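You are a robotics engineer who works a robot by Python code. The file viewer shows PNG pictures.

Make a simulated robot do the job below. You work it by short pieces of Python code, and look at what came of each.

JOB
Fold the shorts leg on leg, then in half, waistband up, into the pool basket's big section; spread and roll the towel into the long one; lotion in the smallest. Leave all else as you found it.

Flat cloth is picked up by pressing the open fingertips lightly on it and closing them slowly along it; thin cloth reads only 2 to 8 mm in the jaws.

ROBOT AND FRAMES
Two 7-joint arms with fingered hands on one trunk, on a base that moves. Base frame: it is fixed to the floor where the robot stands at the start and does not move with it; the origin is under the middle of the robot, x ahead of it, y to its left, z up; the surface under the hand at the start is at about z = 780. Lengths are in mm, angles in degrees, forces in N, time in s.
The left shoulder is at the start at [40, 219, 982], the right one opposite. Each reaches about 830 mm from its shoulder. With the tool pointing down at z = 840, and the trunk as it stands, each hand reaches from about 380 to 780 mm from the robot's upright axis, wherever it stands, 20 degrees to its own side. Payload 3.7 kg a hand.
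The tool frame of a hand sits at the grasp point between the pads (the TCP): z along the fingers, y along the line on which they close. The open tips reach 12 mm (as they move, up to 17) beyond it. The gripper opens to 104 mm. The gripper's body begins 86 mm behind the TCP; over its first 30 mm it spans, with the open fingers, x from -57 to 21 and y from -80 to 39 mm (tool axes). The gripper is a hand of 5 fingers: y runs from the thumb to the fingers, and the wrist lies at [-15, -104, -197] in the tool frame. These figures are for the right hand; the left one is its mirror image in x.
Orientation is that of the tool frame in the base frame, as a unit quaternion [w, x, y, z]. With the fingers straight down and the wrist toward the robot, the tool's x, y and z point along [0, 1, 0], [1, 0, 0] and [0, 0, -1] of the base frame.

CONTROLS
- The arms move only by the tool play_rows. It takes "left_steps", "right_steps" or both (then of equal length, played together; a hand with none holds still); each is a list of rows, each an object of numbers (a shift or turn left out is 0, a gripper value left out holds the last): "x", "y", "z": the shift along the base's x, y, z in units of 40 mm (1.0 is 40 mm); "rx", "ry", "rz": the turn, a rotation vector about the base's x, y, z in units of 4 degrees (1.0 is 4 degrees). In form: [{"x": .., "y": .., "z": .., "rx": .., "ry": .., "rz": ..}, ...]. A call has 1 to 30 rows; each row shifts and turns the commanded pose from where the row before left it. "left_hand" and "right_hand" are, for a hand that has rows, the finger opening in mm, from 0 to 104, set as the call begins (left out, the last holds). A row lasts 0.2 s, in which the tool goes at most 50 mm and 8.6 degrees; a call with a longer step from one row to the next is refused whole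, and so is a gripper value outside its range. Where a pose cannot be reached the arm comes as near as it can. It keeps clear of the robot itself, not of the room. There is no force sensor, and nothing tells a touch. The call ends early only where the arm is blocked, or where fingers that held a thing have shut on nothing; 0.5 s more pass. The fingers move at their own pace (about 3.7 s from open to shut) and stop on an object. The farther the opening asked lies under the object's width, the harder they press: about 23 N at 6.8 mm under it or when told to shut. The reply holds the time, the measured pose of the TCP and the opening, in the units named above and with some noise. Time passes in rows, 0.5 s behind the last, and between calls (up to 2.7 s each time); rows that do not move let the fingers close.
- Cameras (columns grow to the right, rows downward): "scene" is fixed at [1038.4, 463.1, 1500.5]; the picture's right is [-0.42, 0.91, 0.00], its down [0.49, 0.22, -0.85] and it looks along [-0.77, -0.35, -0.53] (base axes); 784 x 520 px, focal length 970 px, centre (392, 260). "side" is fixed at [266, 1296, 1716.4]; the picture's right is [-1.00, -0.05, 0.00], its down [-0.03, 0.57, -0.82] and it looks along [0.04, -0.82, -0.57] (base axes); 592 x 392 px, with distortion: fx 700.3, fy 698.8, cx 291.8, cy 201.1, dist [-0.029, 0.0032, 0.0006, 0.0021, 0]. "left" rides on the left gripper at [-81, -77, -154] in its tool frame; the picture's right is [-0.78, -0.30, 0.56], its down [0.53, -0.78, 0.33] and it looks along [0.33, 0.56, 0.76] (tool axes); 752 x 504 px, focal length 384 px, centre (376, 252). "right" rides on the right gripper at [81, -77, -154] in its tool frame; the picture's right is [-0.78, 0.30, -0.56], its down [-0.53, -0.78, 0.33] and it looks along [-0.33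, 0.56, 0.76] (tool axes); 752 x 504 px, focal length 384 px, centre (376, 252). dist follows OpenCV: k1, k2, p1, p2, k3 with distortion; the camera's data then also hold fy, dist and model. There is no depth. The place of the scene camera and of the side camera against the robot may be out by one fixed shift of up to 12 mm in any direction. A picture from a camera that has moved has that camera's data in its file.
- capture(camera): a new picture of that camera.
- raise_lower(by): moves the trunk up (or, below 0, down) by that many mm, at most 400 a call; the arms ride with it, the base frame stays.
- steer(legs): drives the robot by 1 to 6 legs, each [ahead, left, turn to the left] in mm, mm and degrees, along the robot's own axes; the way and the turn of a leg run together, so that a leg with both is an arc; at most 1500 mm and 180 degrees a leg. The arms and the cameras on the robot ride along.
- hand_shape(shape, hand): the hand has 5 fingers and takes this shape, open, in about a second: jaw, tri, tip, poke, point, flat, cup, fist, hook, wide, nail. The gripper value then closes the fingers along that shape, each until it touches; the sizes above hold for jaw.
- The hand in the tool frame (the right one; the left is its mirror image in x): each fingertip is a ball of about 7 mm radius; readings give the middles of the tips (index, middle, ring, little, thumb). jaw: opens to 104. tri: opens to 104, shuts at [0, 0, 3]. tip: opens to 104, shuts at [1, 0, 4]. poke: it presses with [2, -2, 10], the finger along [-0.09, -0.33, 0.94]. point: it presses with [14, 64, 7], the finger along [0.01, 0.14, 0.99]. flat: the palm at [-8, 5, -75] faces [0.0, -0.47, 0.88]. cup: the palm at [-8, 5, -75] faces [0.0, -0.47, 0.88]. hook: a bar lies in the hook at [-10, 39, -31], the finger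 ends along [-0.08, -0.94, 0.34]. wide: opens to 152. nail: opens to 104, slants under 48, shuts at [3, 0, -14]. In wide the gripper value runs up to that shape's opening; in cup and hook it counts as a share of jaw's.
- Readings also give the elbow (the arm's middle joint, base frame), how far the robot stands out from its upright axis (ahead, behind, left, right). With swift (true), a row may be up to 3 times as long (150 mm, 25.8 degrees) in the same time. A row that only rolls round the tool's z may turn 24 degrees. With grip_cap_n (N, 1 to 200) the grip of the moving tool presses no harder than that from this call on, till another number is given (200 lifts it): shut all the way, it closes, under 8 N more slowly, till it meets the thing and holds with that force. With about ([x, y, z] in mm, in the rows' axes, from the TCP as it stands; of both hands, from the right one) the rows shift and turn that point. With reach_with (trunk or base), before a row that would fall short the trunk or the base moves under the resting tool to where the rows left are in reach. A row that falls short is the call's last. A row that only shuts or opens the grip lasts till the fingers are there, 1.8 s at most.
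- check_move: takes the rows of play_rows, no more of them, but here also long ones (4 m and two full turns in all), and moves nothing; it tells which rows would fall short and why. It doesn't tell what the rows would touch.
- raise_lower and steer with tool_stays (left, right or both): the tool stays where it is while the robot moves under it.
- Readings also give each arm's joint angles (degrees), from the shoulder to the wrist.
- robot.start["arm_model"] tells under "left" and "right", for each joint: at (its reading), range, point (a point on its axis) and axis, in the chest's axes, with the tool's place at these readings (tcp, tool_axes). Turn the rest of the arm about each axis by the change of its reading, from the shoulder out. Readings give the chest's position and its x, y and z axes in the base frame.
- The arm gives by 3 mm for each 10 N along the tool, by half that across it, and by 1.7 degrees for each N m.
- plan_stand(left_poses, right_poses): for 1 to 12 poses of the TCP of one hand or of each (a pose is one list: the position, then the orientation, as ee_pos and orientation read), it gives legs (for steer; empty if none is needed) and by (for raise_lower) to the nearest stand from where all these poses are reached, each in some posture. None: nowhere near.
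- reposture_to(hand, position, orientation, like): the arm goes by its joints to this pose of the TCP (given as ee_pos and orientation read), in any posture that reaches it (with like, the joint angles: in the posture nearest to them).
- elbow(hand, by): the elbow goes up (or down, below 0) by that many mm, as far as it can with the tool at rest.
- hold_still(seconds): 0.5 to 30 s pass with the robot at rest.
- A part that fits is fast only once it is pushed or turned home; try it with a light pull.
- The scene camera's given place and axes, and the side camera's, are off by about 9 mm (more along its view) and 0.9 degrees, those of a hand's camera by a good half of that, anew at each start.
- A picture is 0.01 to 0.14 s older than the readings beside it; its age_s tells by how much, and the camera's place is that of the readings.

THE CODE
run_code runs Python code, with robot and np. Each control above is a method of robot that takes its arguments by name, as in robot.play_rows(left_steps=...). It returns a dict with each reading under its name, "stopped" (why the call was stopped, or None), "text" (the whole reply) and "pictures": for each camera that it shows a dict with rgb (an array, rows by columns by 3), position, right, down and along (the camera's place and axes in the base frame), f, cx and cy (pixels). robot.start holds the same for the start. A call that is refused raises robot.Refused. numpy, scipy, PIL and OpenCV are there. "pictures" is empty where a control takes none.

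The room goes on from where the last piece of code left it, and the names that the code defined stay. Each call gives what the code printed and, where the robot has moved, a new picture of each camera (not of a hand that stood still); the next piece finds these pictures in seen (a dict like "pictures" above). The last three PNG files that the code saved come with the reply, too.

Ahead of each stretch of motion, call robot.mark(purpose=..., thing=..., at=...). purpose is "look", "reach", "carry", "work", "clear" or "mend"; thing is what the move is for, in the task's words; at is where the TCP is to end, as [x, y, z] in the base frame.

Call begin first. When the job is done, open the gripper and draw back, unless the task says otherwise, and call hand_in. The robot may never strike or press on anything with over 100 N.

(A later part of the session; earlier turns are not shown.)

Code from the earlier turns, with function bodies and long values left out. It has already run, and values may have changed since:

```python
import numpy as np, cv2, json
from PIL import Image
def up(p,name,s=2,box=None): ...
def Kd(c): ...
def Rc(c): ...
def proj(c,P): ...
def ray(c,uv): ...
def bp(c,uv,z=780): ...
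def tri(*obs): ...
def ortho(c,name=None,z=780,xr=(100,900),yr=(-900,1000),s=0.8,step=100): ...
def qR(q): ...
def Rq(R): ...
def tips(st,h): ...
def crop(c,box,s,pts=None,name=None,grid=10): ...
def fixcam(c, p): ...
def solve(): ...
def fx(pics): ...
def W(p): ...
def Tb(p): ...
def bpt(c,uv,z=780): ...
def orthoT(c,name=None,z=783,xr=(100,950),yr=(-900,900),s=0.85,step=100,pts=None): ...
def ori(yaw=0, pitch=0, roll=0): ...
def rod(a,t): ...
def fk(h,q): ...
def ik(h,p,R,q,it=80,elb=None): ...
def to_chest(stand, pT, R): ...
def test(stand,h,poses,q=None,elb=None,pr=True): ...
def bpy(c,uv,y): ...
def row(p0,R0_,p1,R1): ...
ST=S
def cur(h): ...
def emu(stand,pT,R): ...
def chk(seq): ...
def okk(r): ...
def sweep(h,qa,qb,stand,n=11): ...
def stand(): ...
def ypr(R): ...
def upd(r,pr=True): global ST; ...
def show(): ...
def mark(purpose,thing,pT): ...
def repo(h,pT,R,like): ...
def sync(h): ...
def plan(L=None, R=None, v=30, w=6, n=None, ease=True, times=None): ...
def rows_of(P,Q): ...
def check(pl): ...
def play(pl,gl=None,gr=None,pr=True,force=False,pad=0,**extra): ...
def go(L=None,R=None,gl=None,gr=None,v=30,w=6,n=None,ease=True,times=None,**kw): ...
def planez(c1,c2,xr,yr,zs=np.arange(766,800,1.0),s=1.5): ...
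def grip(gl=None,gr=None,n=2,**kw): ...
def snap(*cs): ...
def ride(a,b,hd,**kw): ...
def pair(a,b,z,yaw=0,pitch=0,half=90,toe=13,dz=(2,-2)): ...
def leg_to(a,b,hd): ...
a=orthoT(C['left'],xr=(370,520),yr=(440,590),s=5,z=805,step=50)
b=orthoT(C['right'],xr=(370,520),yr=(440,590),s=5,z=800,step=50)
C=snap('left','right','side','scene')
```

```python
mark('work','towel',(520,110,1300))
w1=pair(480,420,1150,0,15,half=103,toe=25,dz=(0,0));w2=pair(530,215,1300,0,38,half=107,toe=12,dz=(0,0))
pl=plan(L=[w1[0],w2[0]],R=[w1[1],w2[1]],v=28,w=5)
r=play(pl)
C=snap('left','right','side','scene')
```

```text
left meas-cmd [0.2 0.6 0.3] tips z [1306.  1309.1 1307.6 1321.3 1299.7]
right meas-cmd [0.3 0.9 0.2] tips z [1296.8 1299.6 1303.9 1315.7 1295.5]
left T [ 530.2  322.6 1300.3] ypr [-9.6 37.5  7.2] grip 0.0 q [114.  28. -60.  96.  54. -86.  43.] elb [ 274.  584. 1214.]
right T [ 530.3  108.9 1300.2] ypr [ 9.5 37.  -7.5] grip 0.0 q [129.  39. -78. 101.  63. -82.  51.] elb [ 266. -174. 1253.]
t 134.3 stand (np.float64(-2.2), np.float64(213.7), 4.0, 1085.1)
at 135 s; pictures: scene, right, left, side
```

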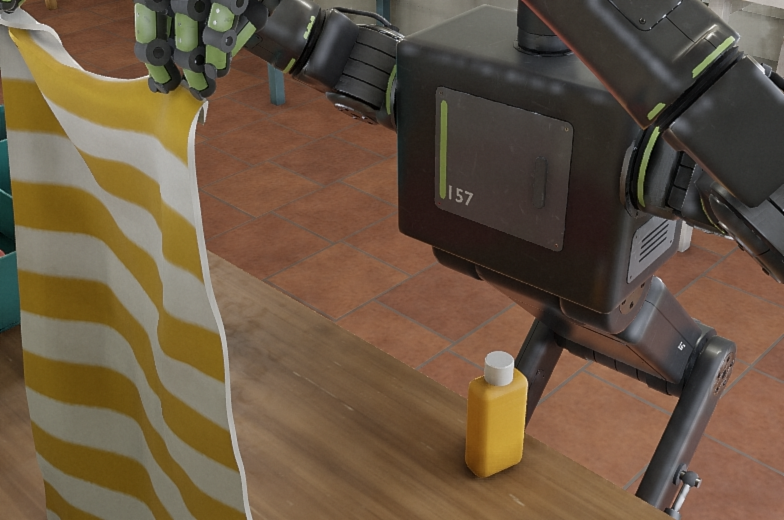

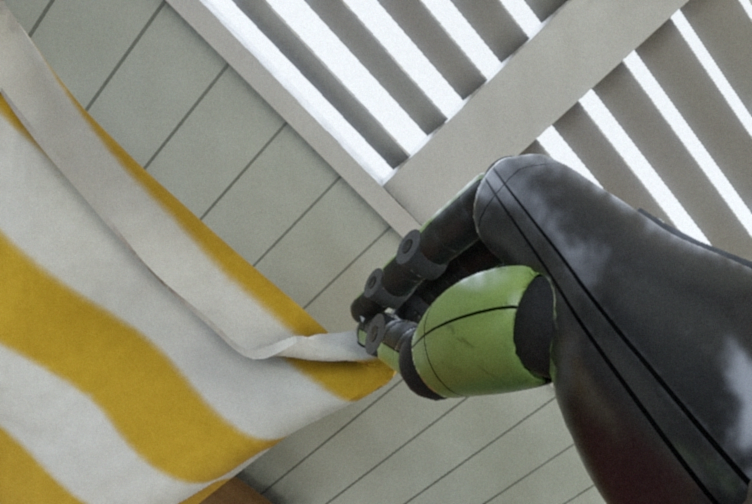

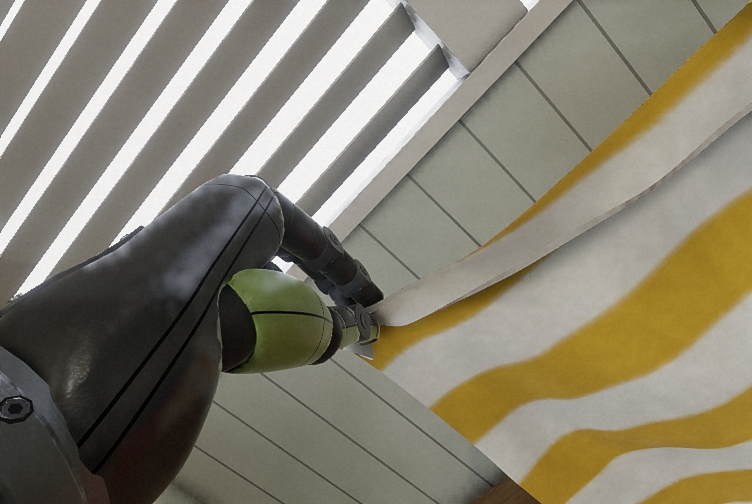

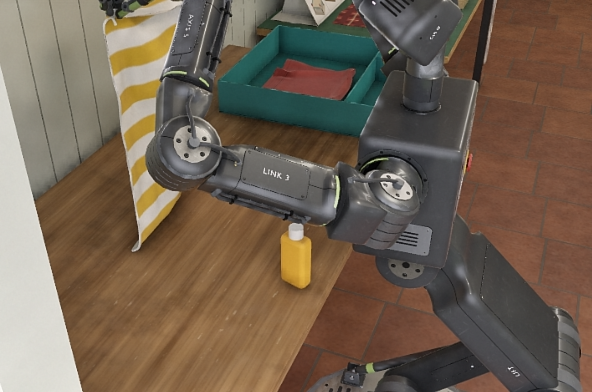

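```python
F=fx(seen)
def bpa(c,uv,a):
    o=Tb(c['position']);d=Tb(ray(c,uv));return (o+d*(a-o[0])/d[0]).round(0)
for uv in[(3,80),(10,180),(18,270),(22,355),(30,420),(42,480),(195,160),(203,280),(225,380),(240,470)]: print(uv,bpa(F['scene'],uv,535))
print('bottom corner',bpt(F['side'],(132,250),783),bpt(F['side'],(140,247),783))
crop(F['side'],(80,0,240,270),4,None,'a.png')
```

```text
(3, 80) [ 535.   81. 1239.]
(10, 180) [ 535.   48. 1144.]
(18, 270) [ 535.   16. 1042.]
(22, 355) [535. -30. 923.]
(30, 420) [535. -57. 823.]
(42, 480) [535. -71. 726.]
(195, 160) [ 535.  329. 1254.]
(203, 280) [ 535.  320. 1166.]
(225, 380) [ 535.  331. 1090.]
(240, 470) [ 535.  335. 1010.]
bottom corner [567.5 348.6 783. ] [557.3 333.5 783. ]
at 135 s; pictures: a.png
```

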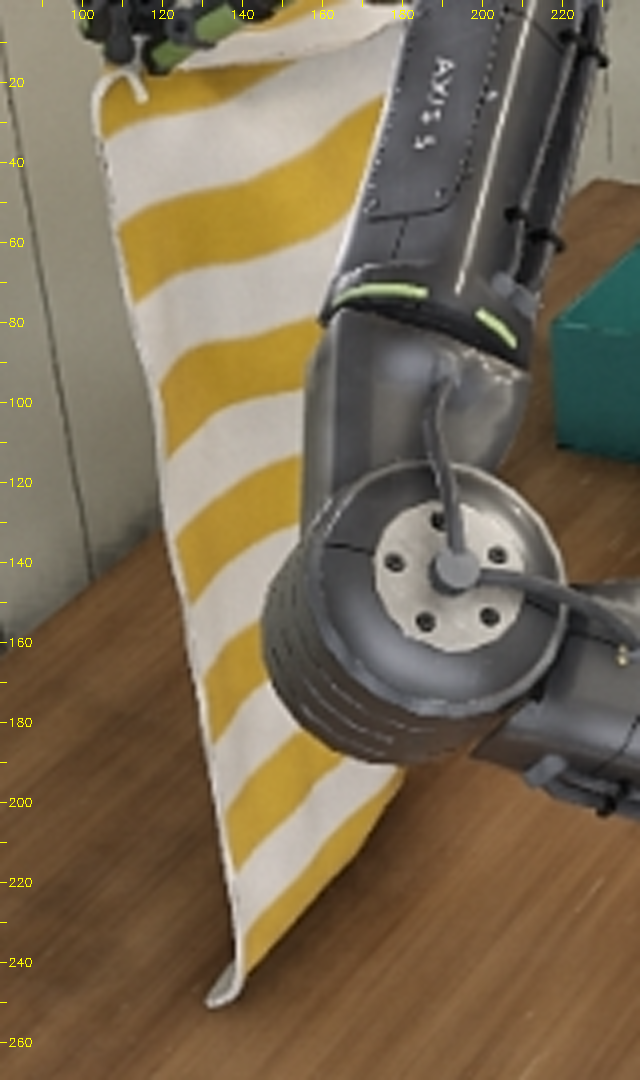

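```python
mark('work','towel',(745,-100,1325))
w2=pair(718,264,1328,4,42,half=121,toe=10,dz=(0,0))
r=go(L=[w2[0]],R=[w2[1]],v=24,w=5)
r=ride(25,20,0)
C=snap('left','right','side','scene')
```

```text
left meas-cmd [-0.3 -0.7  0.2] tips z [1334.9 1338.1 1336.1 1348.9 1327.7]
right meas-cmd [ 0.1  3.2 -0.3] tips z [1324.6 1327.3 1331.  1342.3 1322.8]
left T [ 709.2  384.  1328.2] ypr [-3.8 41.7  6.8] grip 0.0 q [114.  14. -62.  48.  49. -60.  21.] elb [ 302.  515. 1220.]
right T [ 726.6  146.5 1327.7] ypr [11.3 41.3 -6.7] grip 0.0 q [121.  15. -80.  48.  61. -54.  27.] elb [ 326.  -50. 1247.]
t 137.9 stand (np.float64(-2.2), np.float64(213.7), 4.0, 1085.1)
left T [ 747.5  139.  1327.7] ypr [-7.7 41.7  7. ] grip 0.0 q [114.  14. -62.  49.  48. -60.  21.] elb [ 350.  298. 1220.]
right T [ 748.  -100.6 1327.6] ypr [ 7.1 41.5 -6.7] grip 0.0 q [121.  16. -80.  48.  61. -54.  27.] elb [ 334. -267. 1247.]
t 140.1 stand (np.float64(31.6), np.float64(19.9), 0.1, 1085.2)
at 141 s; pictures: scene, right, left, side
```

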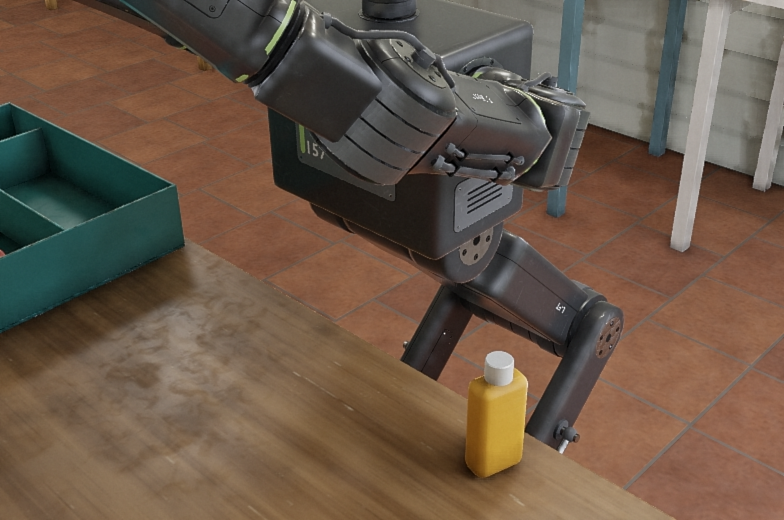

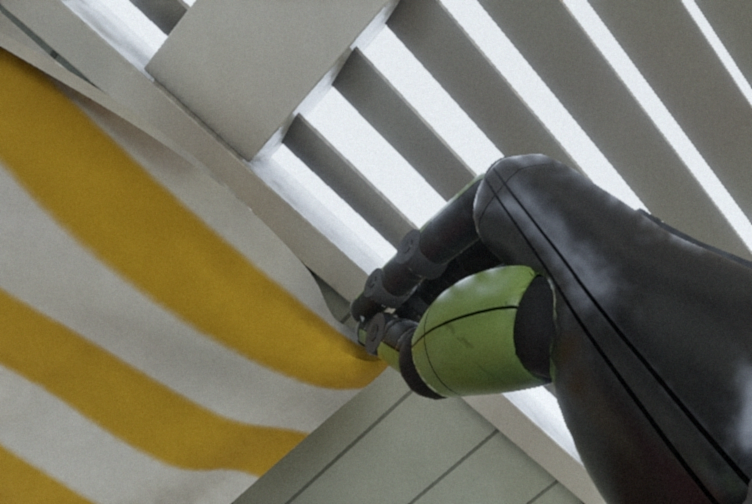

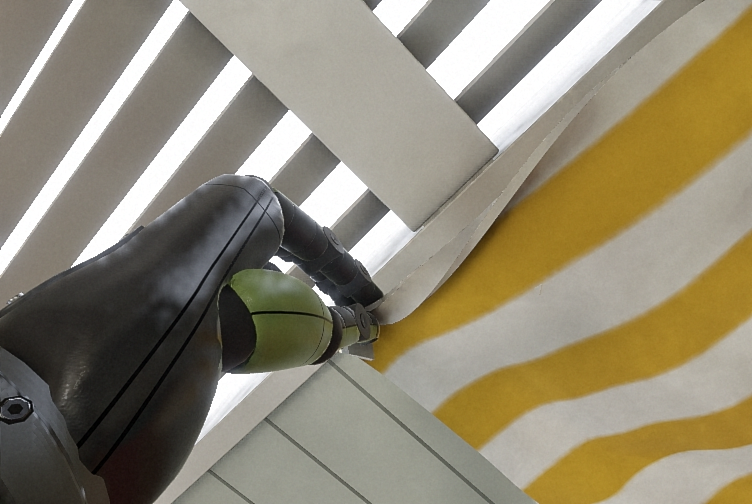

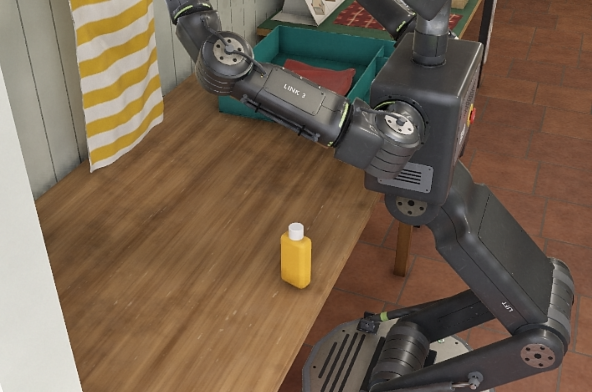

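```python
mark('work','towel',(225,-98,803))
ways=[pair(705,20,1298,0,42,half=118,toe=10,dz=(0,0)),pair(585,20,1175,0,34,half=118,toe=12,dz=(0,0)),pair(425,20,985,0,14,half=118,toe=15,dz=(0,0))]
r=go(L=[w[0] for w in ways],R=[w[1] for w in ways],v=28,w=5)
C=snap('side','scene')
orthoT(C['side'],'o1.png',xr=(130,900),yr=(-350,400),s=1.3)
```

```text
left meas-cmd [-0.4  1.4 -0.2] tips z [ 984.4  987.   989.3 1001.4  983.7]
right meas-cmd [0.  1.9 0.3] tips z [980.8 981.7 987.4 999.  982.6]
left T [424.6 139.4 984.8] ypr [-14.3  13.9   3.5] grip 0.0 q [ 85.  49. -66. 144.  54. -95.  71.] elb [ 291.  464. 1076.]
right T [425.  -96.1 985.3] ypr [14.7 13.8 -3.4] grip 0.0 q [105.  50. -87. 143.  57. -84.  80.] elb [ 280. -431. 1143.]
t 145.9 stand (np.float64(31.6), np.float64(20.0), 0.2, 1085.4)
at 146 s; pictures: scene, right, left, side, o1.png
```

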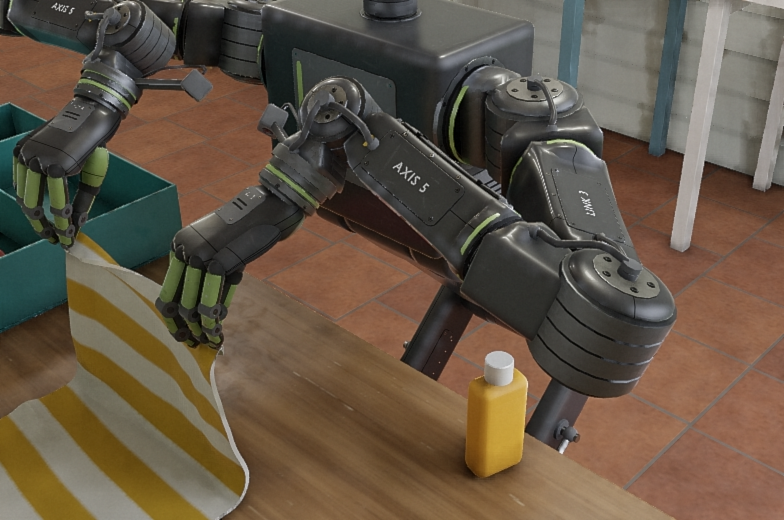

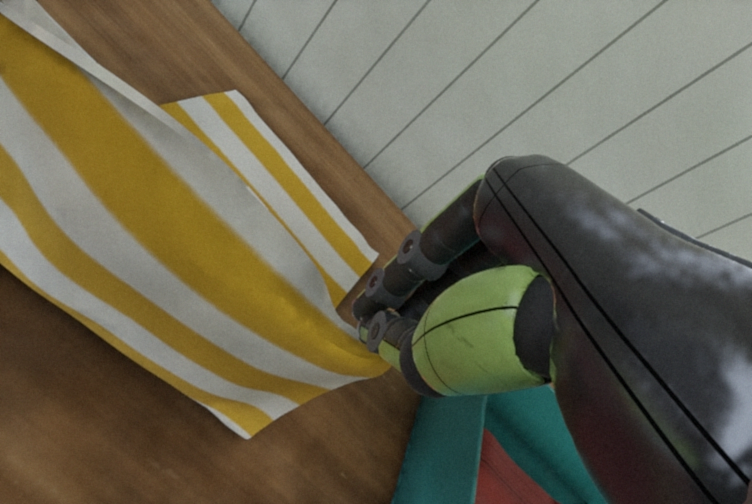

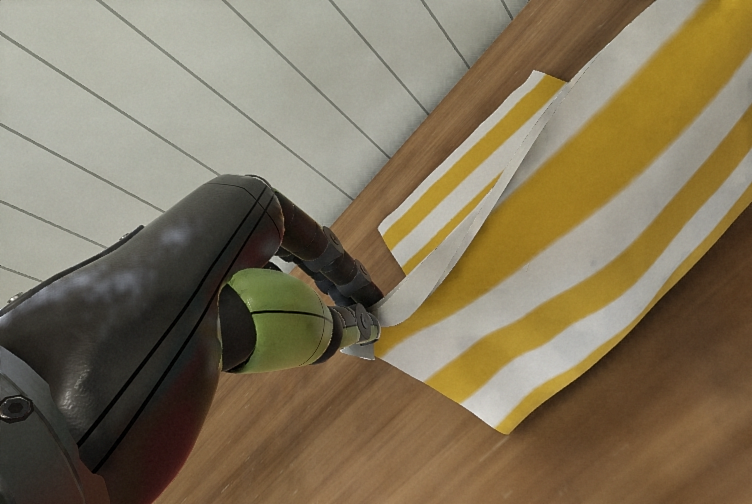

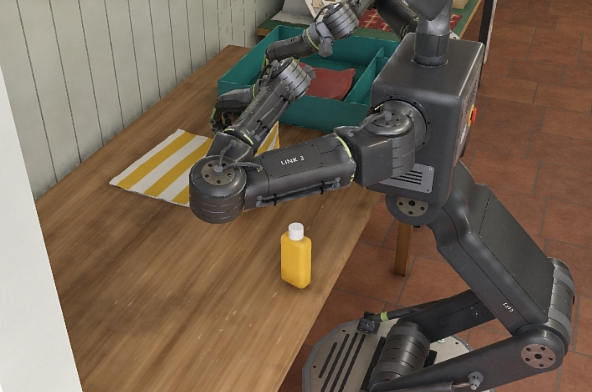

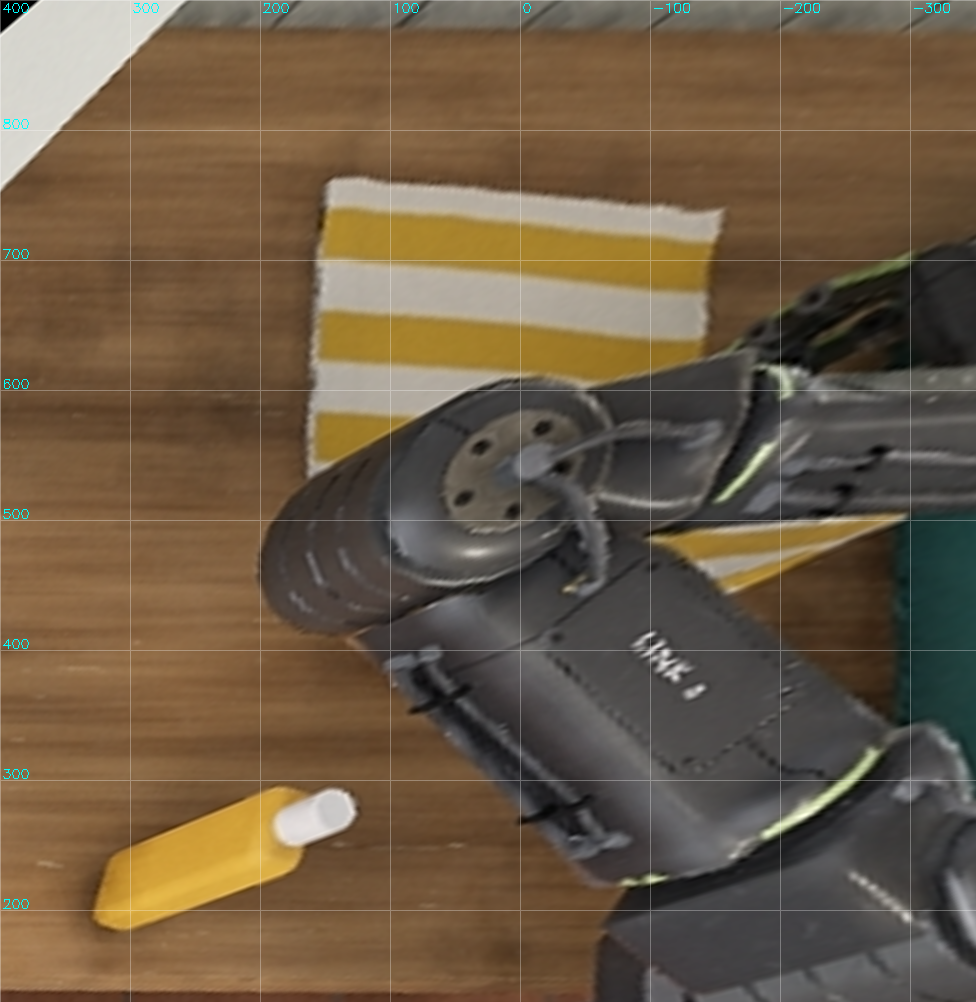

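```python
w=pair(378,12,905,-2,0,half=118,toe=15,dz=(0,0))
r=go(L=[w[0]],R=[w[1]],v=24,w=5)
r=ride(-125,20,0)
print(test(stand(),'left',[pair(195,12,805,-2,0,half=118,toe=15,dz=(0,0))[0]],q=ST['left_joint angles'])[0][1])
C=snap('side','scene')
orthoT(C['side'],'o1.png',xr=(130,900),yr=(-350,400),s=1.3)
```

```text
CHECK: right hand would fall short: row 3, 4, 6 (row 3: joint 4 at its end (1 is at the shoulder); short by 20.0 mm and 2.0 degrees; the last pose is in reach with the trunk moved by -100.0 mm; with reach_with the robot looks for a place from which the rows are in reach)
Traceback (most recent call last):
  File "code57", line 3, in <module>
    r=go(L=[w[0]],R=[w[1]],v=24,w=5)
  File "code14", line 57, in go
    def go(L=None,R=None,gl=None,gr=None,v=30,w=6,n=None,ease=True,times=None,**kw): return play(plan(L,R,v,w,n,ease,times),gl,gr,**kw)
                                                                                            ~~~~^^^^^^^^^^^^^^^^^^^^^^^^^^^^^^^^^^^^^^^
  File "code14", line 40, in play
    if not force: raise RuntimeError('not in reach')
                  ^^^^^^^^^^^^^^^^^^^^^^^^^^^^^^^^^^
RuntimeError: not in reach
at 146 s; pictures: scene, side
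```

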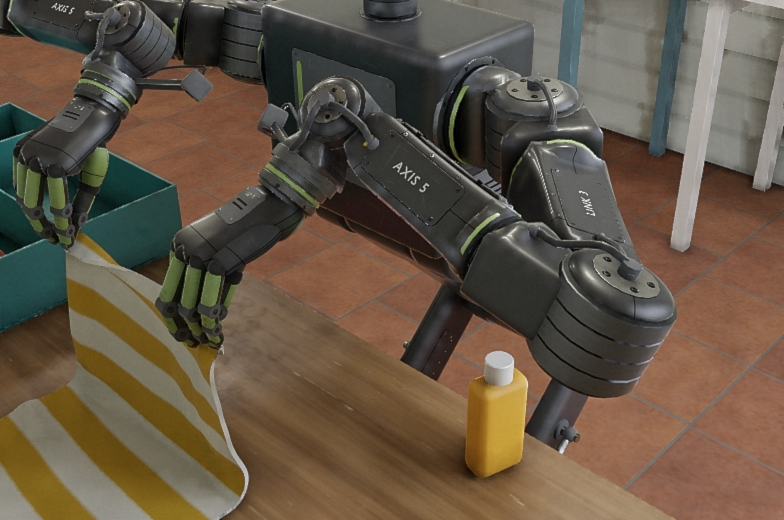

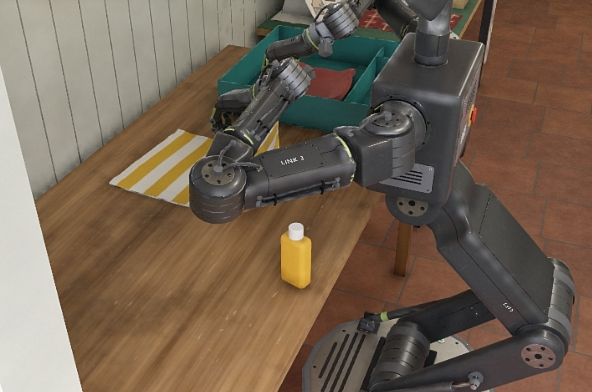

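```python
w=pair(412,14,905,-1,0,half=118,toe=15,dz=(0,0))
r=go(L=[w[0]],R=[w[1]],v=24,w=5)
r=ride(-152,18,0)
C=snap('side','scene')
orthoT(C['side'],'o1.png',xr=(130,900),yr=(-350,400),s=1.3)
w=pair(198,12,806,-2,0,half=118,toe=15,dz=(0,0))
print(check(plan(L=[w[0]],R=[w[1]])))
```

```text
left meas-cmd [-0.8  1.2  0. ] tips z [900.6 902.3 906.7 916.8 903.2]
right meas-cmd [-0.7  1.8  0.1] tips z [901.4 899.8 905.6 916.  903.4]
left T [413.2 133.2 905. ] ypr [-15.8   0.3  -0.2] grip 0.0 q [ 76.  48. -71. 139.  55. -90.  69.] elb [ 287.  462. 1038.]
right T [ 409.3 -102.2  905.1] ypr [14.1  0.2  0.2] grip 0.0 q [ 97.  51. -93. 140.  58. -79.  79.] elb [ 282. -435. 1109.]
t 148.5 stand (np.float64(31.6), np.float64(20.0), 0.2, 1084.6)
left T [230.8 129.3 905.2] ypr [-16.1   0.3  -0.2] grip 0.0 q [ 76.  48. -71. 138.  55. -90.  69.] elb [ 107.  459. 1038.]
right T [ 226.  -106.5  905.4] ypr [13.6  0.2  0.2] grip 0.0 q [ 97.  51. -93. 140.  58. -79.  78.] elb [  96. -439. 1109.]
t 150.7 stand (np.float64(-154.5), np.float64(13.1), -0.2, 1084.7)
(True, 'every row is in reach')
at 151 s; pictures: scene, right, left, side, o1.png
```

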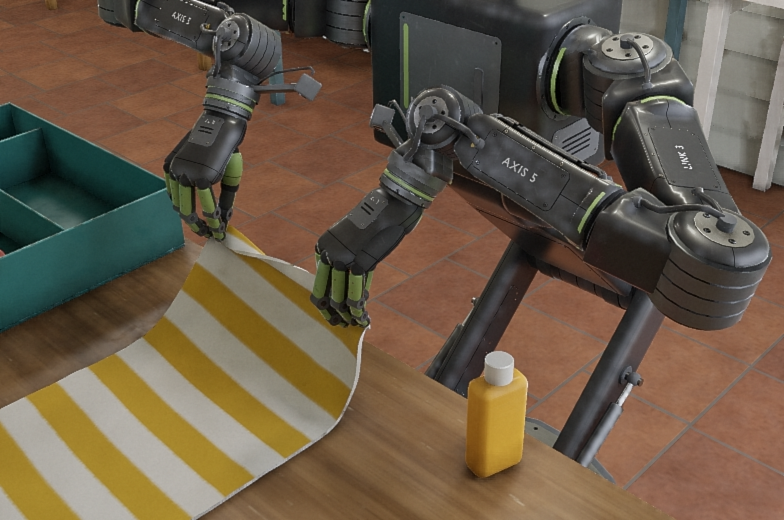

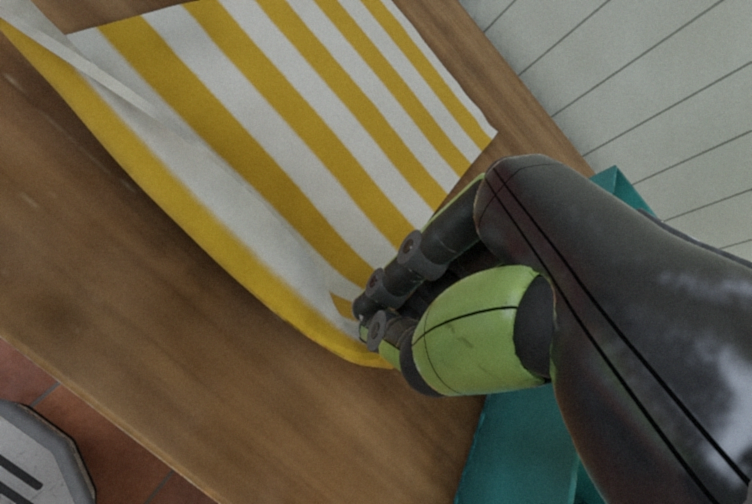

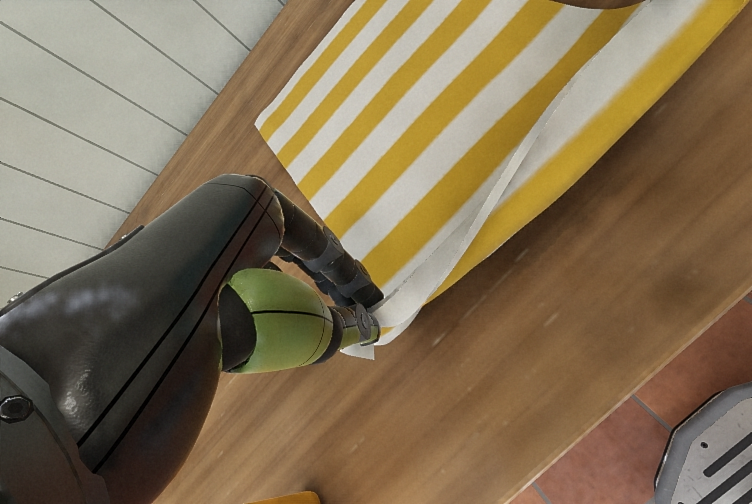

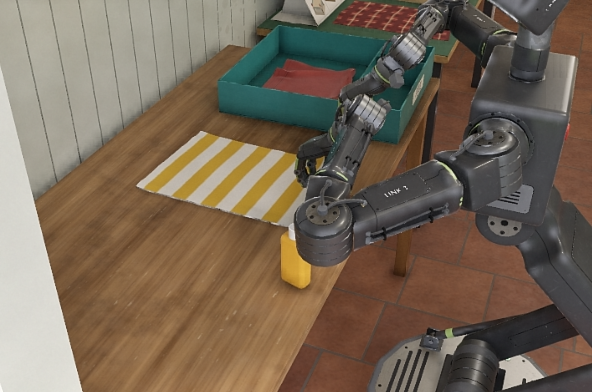

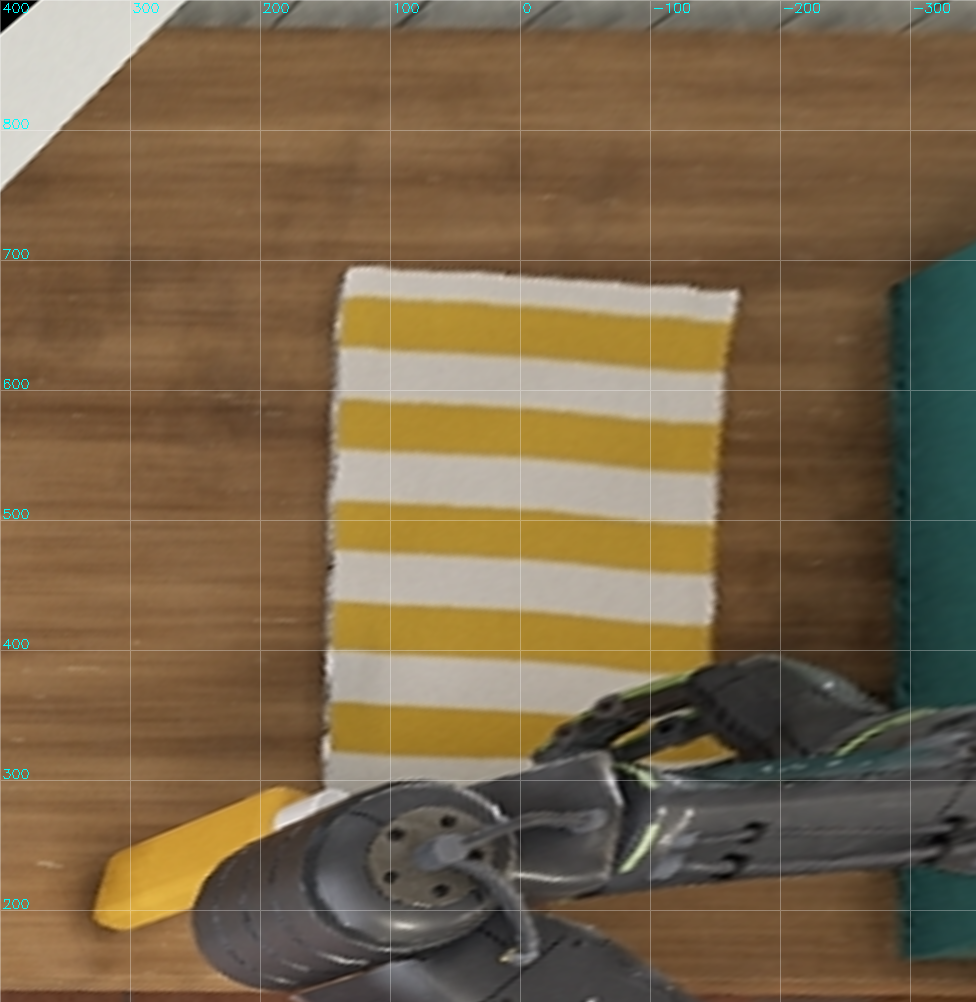

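```python
for a_,p_ in[(155,-12),(160,-12),(165,-12),(170,-12),(175,-12)]:
    w1=pair((228+a_)/2-8,8,860,-2,p_*0.8,half=118,toe=15,dz=(0,0));w=pair(a_,6,808,-2,p_,half=118,toe=15,dz=(2,-2))
    pl=plan(L=[w1[0],w[0]],R=[w1[1],w[1]],v=20,w=5)
    if check(pl)[0]: break
print(a_,p_)
r=play(pl)
mark('clear','towel',(215,-110,900))
grip(44,44,n=2)
C=snap('side','scene')
```

```text
155 -12
left meas-cmd [-0.4 -0.   0.1] tips z [803.1 802.4 809.4 817.5 807.9]
right meas-cmd [ 1.2  0.5 -0.9] tips z [800.9 798.6 804.3 813.1 804. ]
left T [158.7 123.9 810.1] ypr [-16.7 -11.5  -2.9] grip 0.0 q [ 64.  48. -79. 142.  49. -88.  74.] elb [ 92. 458. 988.]
right T [ 152.1 -111.5  805.1] ypr [ 12.6 -11.4   3.1] grip 0.0 q [  84.   52. -102.  144.   49.  -77.   86.] elb [  92. -442. 1057.]
t 153.2 stand (np.float64(-154.5), np.float64(13.1), -0.2, 1083.8)
left T [159.2 123.3 809.6] ypr [-16.8 -11.6  -2.8] grip 43.7 q [ 64.  48. -79. 142.  49. -88.  74.] elb [ 92. 457. 988.]
right T [ 151.9 -111.6  805.2] ypr [ 12.7 -11.5   3. ] grip 44.8 q [  84.   52. -102.  144.   49.  -77.   85.] elb [  92. -442. 1057.]
t 155.4 stand (np.float64(-154.5), np.float64(13.1), -0.2, 1083.8)
at 156 s; pictures: scene, right, left, side
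```

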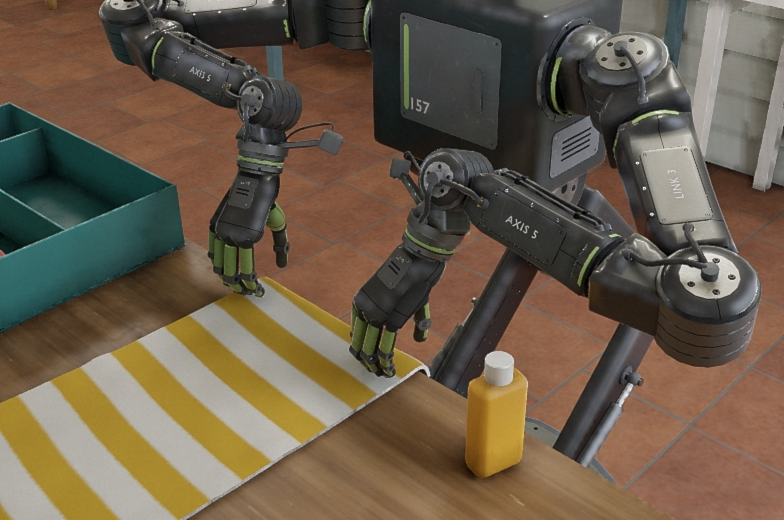

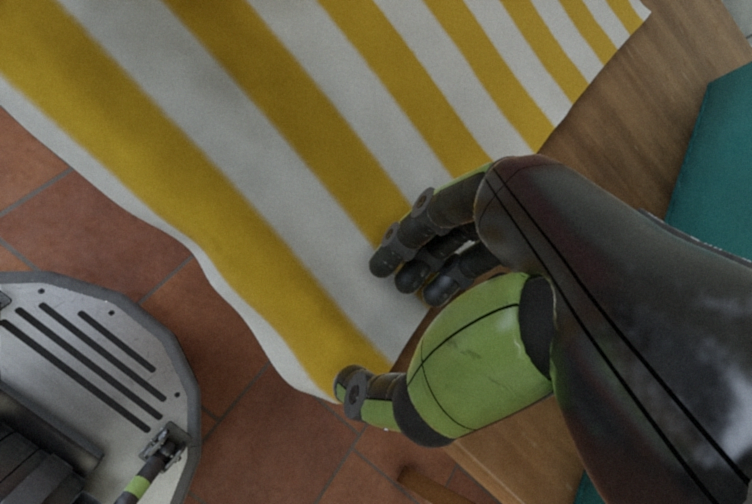

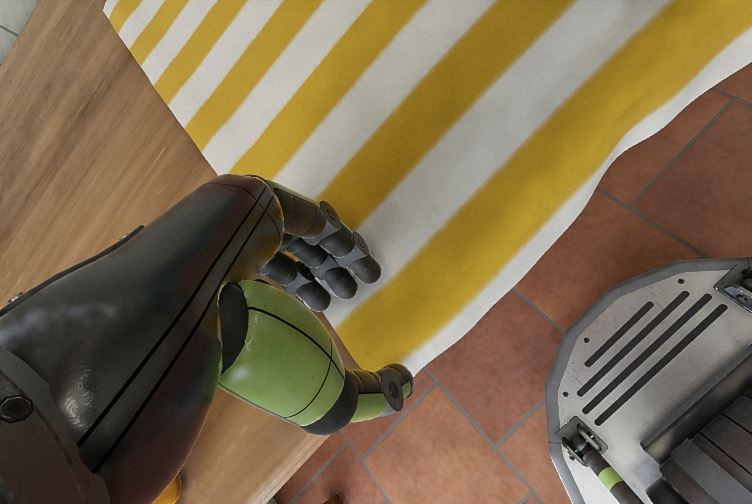

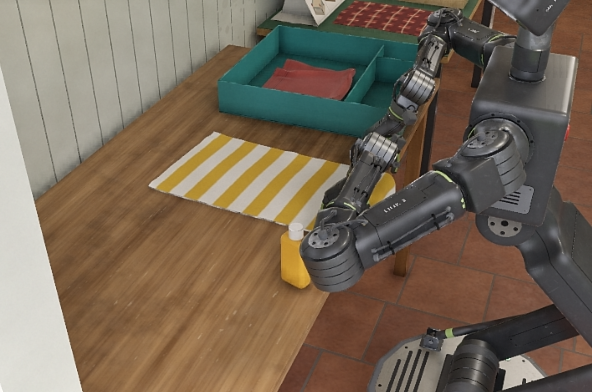

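```python
mark('reach','towel',(640,-115,800))
w1=pair(185,4,865,-2,-6,half=114,toe=12,dz=(0,0));w2=pair(420,-10,880,-2,0,half=104,toe=7,dz=(0,0))
r=go(L=[w1[0],w2[0]],R=[w1[1],w2[1]],v=36,w=5,gl=30,gr=30)
C=snap('side','scene')
r=ride(40,0,-0.2)
C=snap('side','scene','left','right')
a=orthoT(C['side'],xr=(100,750),yr=(-250,250),s=1.5,step=50);b=orthoT(C['scene'],xr=(100,750),yr=(-250,250),s=1.5,step=50)
Image.fromarray(np.hstack([a,b])).save('o1.png')
a=orthoT(C['left'],xr=(500,750),yr=(-200,200),s=2,step=50,z=785);b=orthoT(C['right'],xr=(500,750),yr=(-200,200),s=2,step=50,z=782)
Image.fromarray(np.hstack([a,b])).save('o2.png')
crop(C['scene'],(330,310,480,440),7,None,'a.png')
```

```text
CHECK: right hand would fall short: row 1, 2 (row 1: joint 4 at its end (1 is at the shoulder); short by 13.0 mm and 1.0 degrees; another posture of the arm reaches the last pose; with reach_with the robot looks for a place from which the rows are in reach)
Traceback (most recent call last):
  File "code60", line 4, in <module>
    r=go(L=[w1[0],w2[0]],R=[w1[1],w2[1]],v=36,w=5,gl=30,gr=30)
  File "code14", line 57, in go
    def go(L=None,R=None,gl=None,gr=None,v=30,w=6,n=None,ease=True,times=None,**kw): return play(plan(L,R,v,w,n,ease,times),gl,gr,**kw)
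                                                                                            ~~~~^^^^^^^^^^^^^^^^^^^^^^^^^^^^^^^^^^^^^^^
  File "code14", line 40, in play
    if not force: raise RuntimeError('not in reach')
                  ^^^^^^^^^^^^^^^^^^^^^^^^^^^^^^^^^^
RuntimeError: not in reach
at 156 s; pictures: scene, side
```

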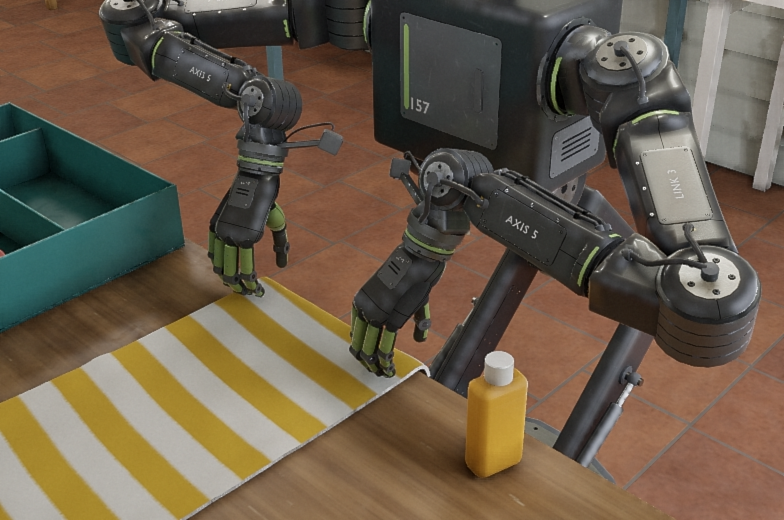

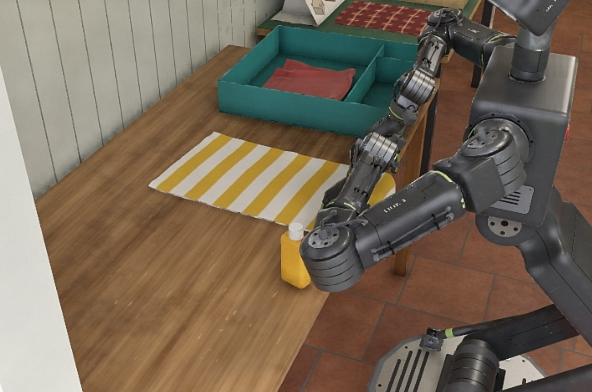

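```python
w1=pair(225,4,850,-2,-10,half=114,toe=12,dz=(0,0));w2=pair(420,-10,880,-2,0,half=104,toe=7,dz=(0,0))
r=go(L=[w1[0],w2[0]],R=[w1[1],w2[1]],v=36,w=5,gl=30,gr=30)
r=ride(40,0,-0.2)
C=snap('side','scene','left','right')
a=orthoT(C['side'],xr=(100,750),yr=(-250,250),s=1.5,step=50);b=orthoT(C['scene'],xr=(100,750),yr=(-250,250),s=1.5,step=50)
Image.fromarray(np.hstack([a,b])).save('o1.png')
a=orthoT(C['left'],xr=(500,750),yr=(-200,200),s=2,step=50,z=785);b=orthoT(C['right'],xr=(500,750),yr=(-200,200),s=2,step=50,z=782)
Image.fromarray(np.hstack([a,b])).save('o2.png')
crop(C['scene'],(330,310,480,440),7,None,'a.png')
```

```text
left meas-cmd [ 0.5 -0.4 -0.5] tips z [875.5 875.6 879.9 891.3 876.7]
right meas-cmd [-0.3  0.9  0.5] tips z [876.7 876.7 880.6 892.4 877.4]
left T [424.2  93.5 879.5] ypr [-9.3 -0.1 -0.1] grip 30.7 q [ 78.  29. -75.  93.  50. -77.  54.] elb [ 167.  372. 1034.]
right T [ 416.1 -113.   880.5] ypr [4.9 0.2 0.1] grip 27.8 q [ 91.  37. -94.  98.  58. -67.  63.] elb [ 147. -381. 1095.]
t 158.8 stand (np.float64(-154.5), np.float64(13.1), -0.2, 1089.5)
left T [617.   81.3 879.8] ypr [-9.2 -0.1 -0.1] grip 30.7 q [ 78.  29. -75.  93.  50. -77.  54.] elb [ 361.  360. 1034.]
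right T [ 609.4 -125.1  880.6] ypr [5.  0.2 0.1] grip 27.8 q [ 91.  37. -94.  98.  58. -67.  63.] elb [ 342. -393. 1095.]
t 161.1 stand (np.float64(39.3), np.float64(4.7), 0.0, 1089.6)
at 161 s; pictures: scene, right, left, side, o1.png, o2.png, a.png
```

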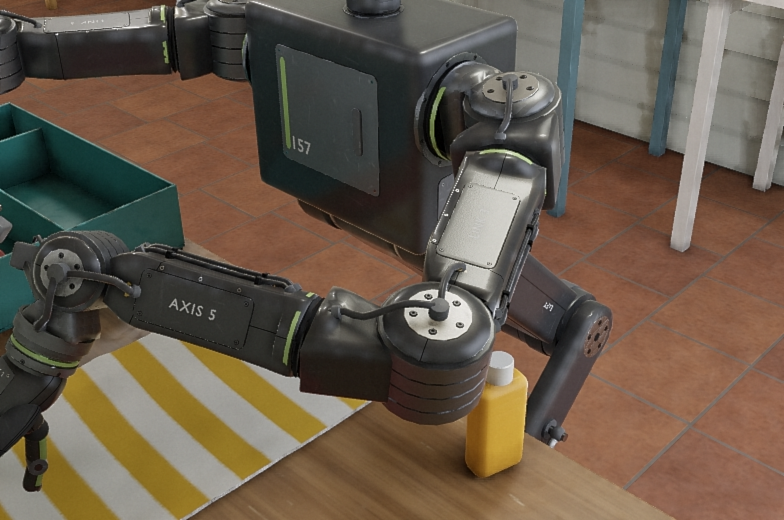

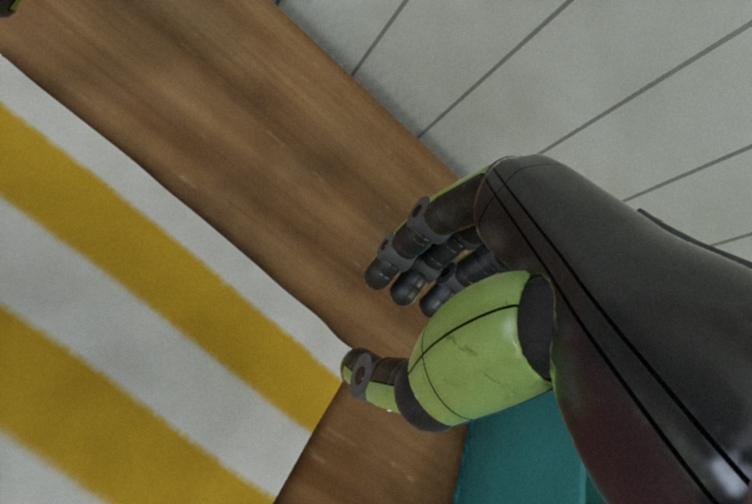

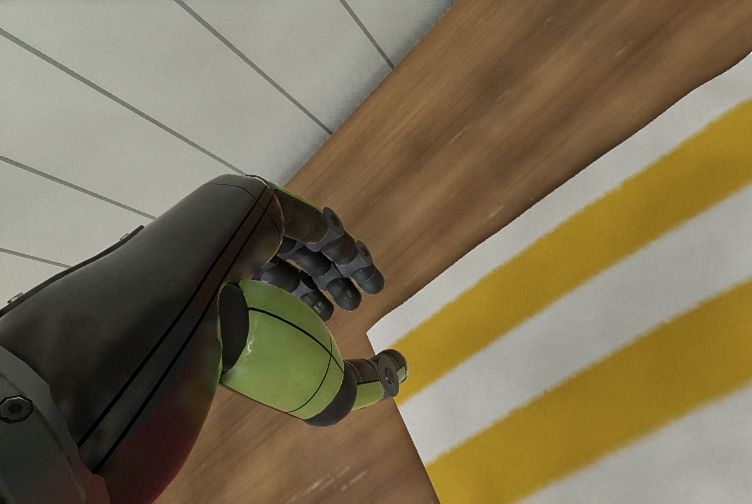

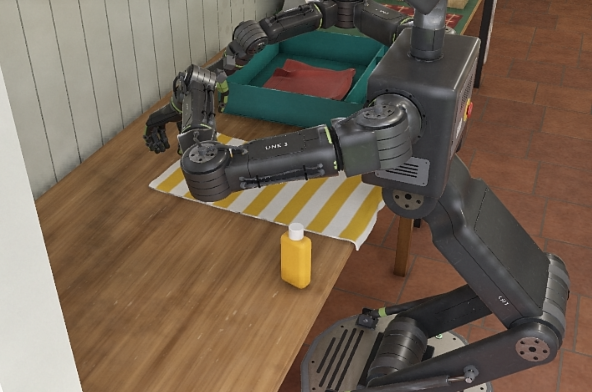

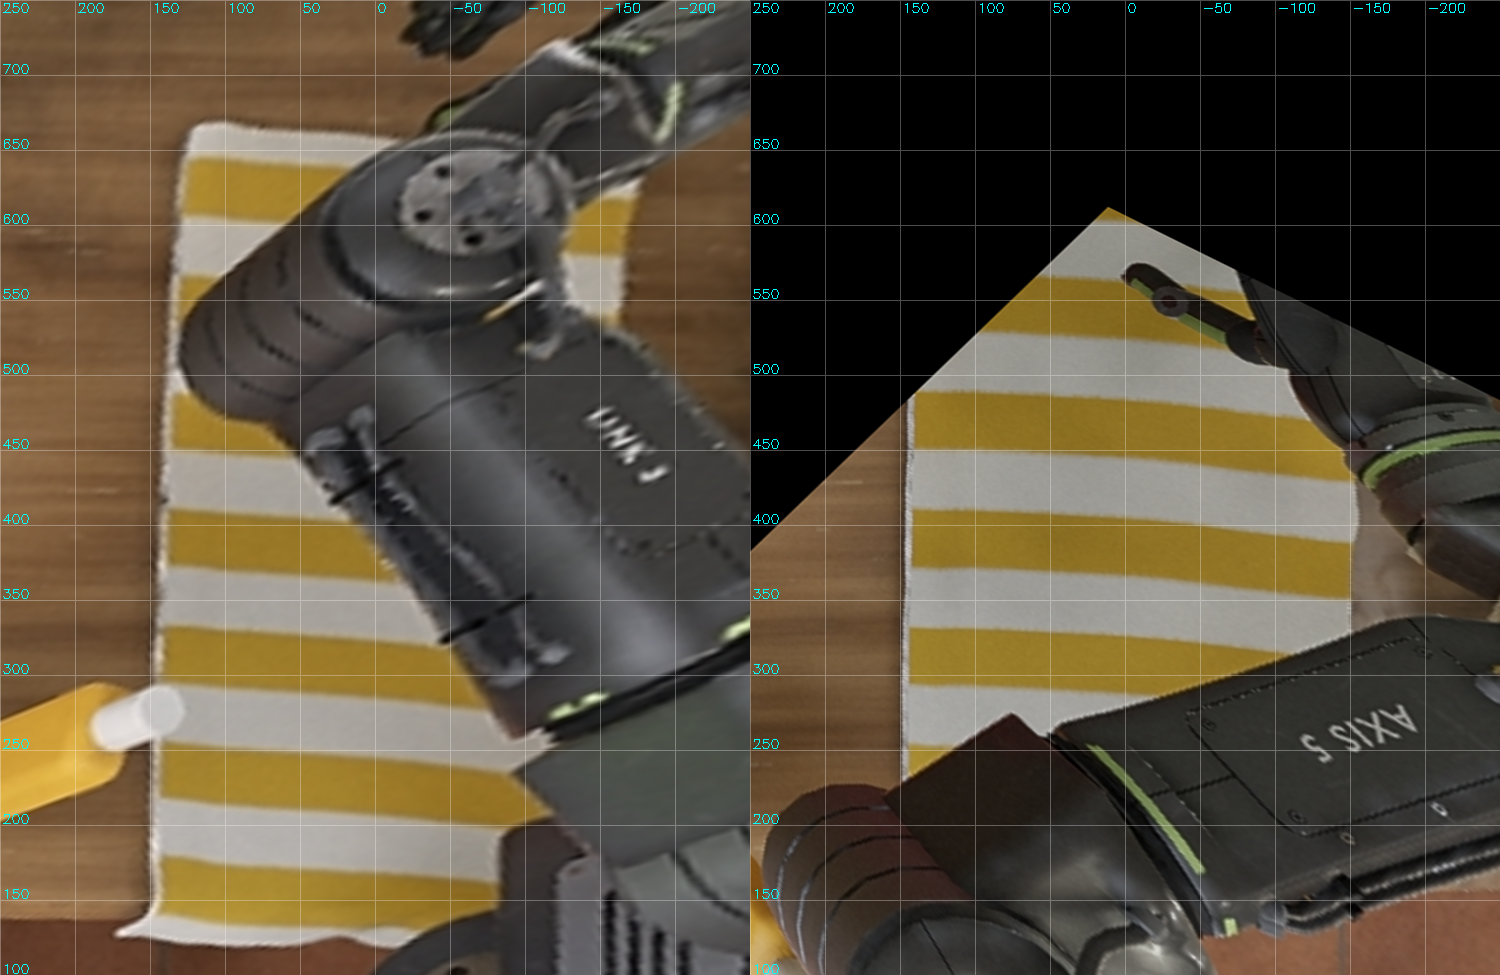

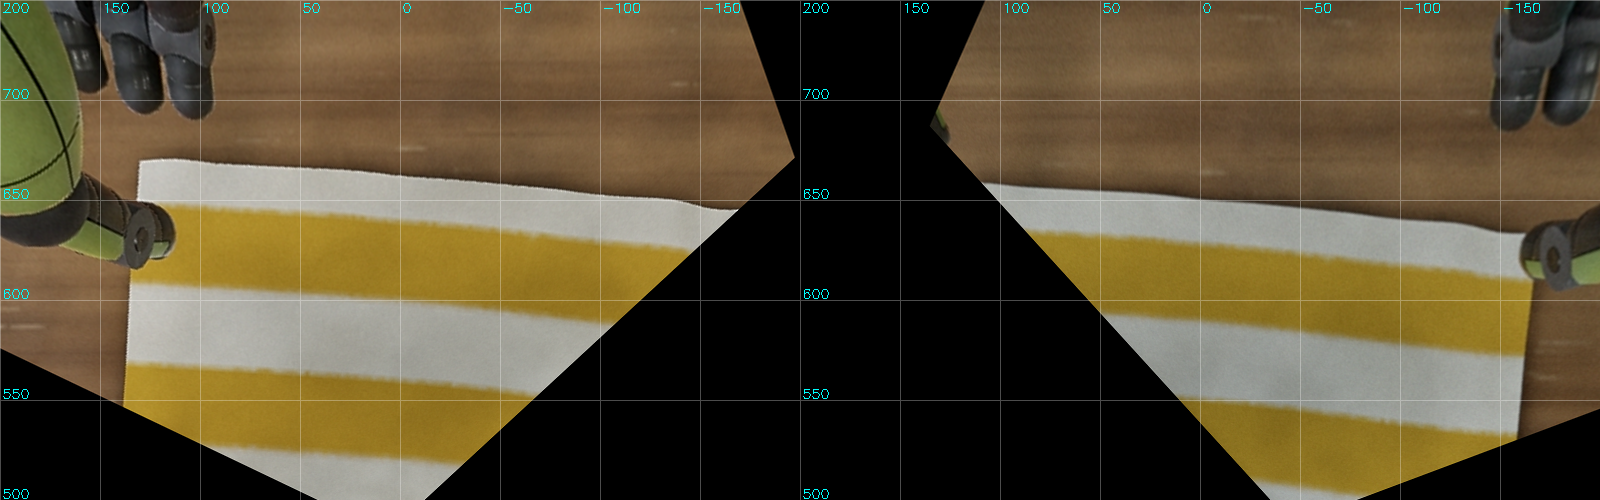

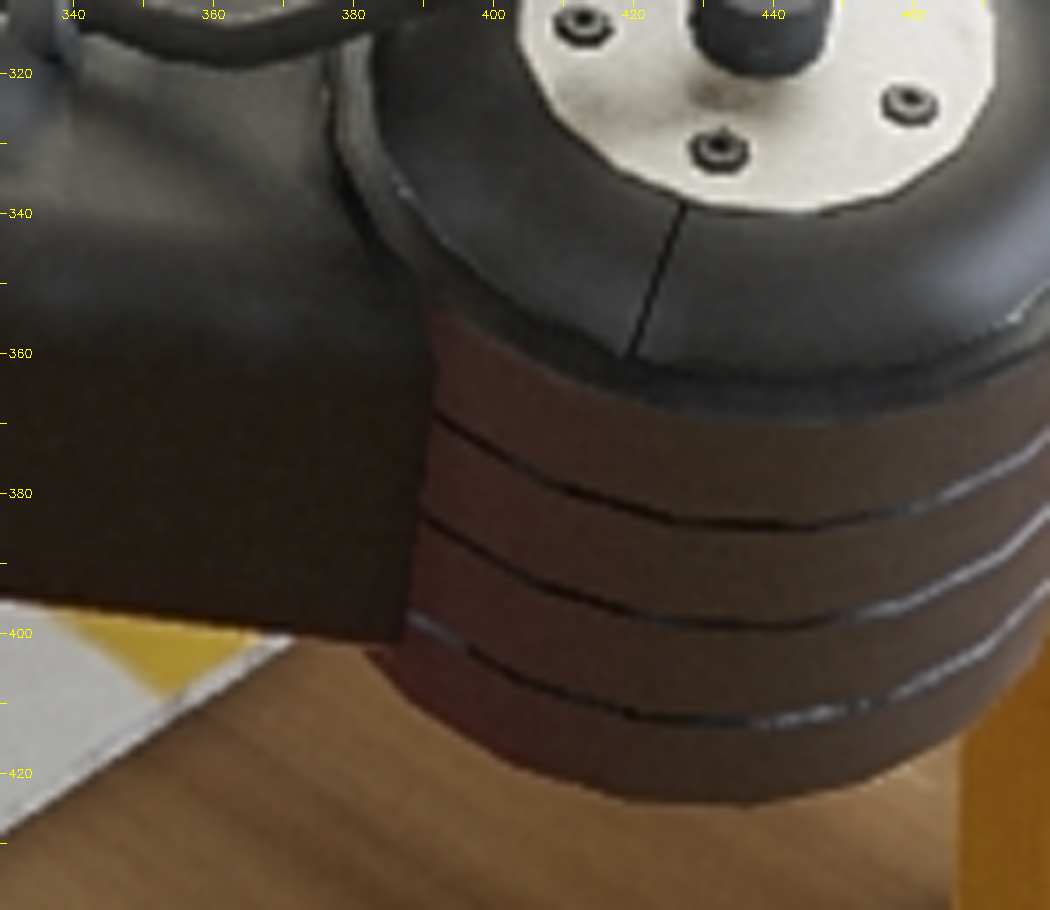

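```python
mark('reach','towel',(632,-121,789))
RL,RR=ori(-11,-2),ori(1,-2)
r=go(L=[((660,82,815),RL),((661,82,793),RL)],R=[((631,-121,812),RR),((632,-121,788),RR)],gl=37,gr=37,v=18)
print(ST['left_fingertips'],ST['right_fingertips'])
C=snap('left','right')
Image.fromarray(np.hstack([crop(C['left'],(270,200,530,460),3),crop(C['right'],(220,200,480,460),3)])).save('a.png')
```

```text
left meas-cmd [ 0.6 -0.4  3.6] tips z [792.2 792.  795.2 807.3 794.3]
right meas-cmd [-0.1  0.1  1.4] tips z [784.2 784.7 787.7 800.4 787.9]
left T [661.6  81.6 796.6] ypr [-11.3  -1.7  -0.1] grip 37.4 q [ 72.  24. -76.  76.  49. -65.  44.] elb [365. 330. 995.]
right T [ 631.9 -120.9  789.4] ypr [ 1.1 -2.   0. ] grip 34.4 q [ 84.  31. -97.  87.  52. -61.  66.] elb [ 356. -365. 1048.]
t 163.4 stand (np.float64(39.3), np.float64(4.7), 0.0, 1081.8)
[[-6.5, 25.9, 3.6], [11.0, 24.6, 3.8], [27.9, 26.2, 0.6], [41.8, 27.9, -11.6], [-0.2, -26.7, 3.1]] [[6.2, 25.4, 4.3], [-11.4, 25.5, 3.8], [-27.4, 26.2, 0.8], [-43.1, 28.1, -12.0], [-0.1, -27.1, 2.4]]
at 163 s; pictures: scene, right, left, side, a.png
```

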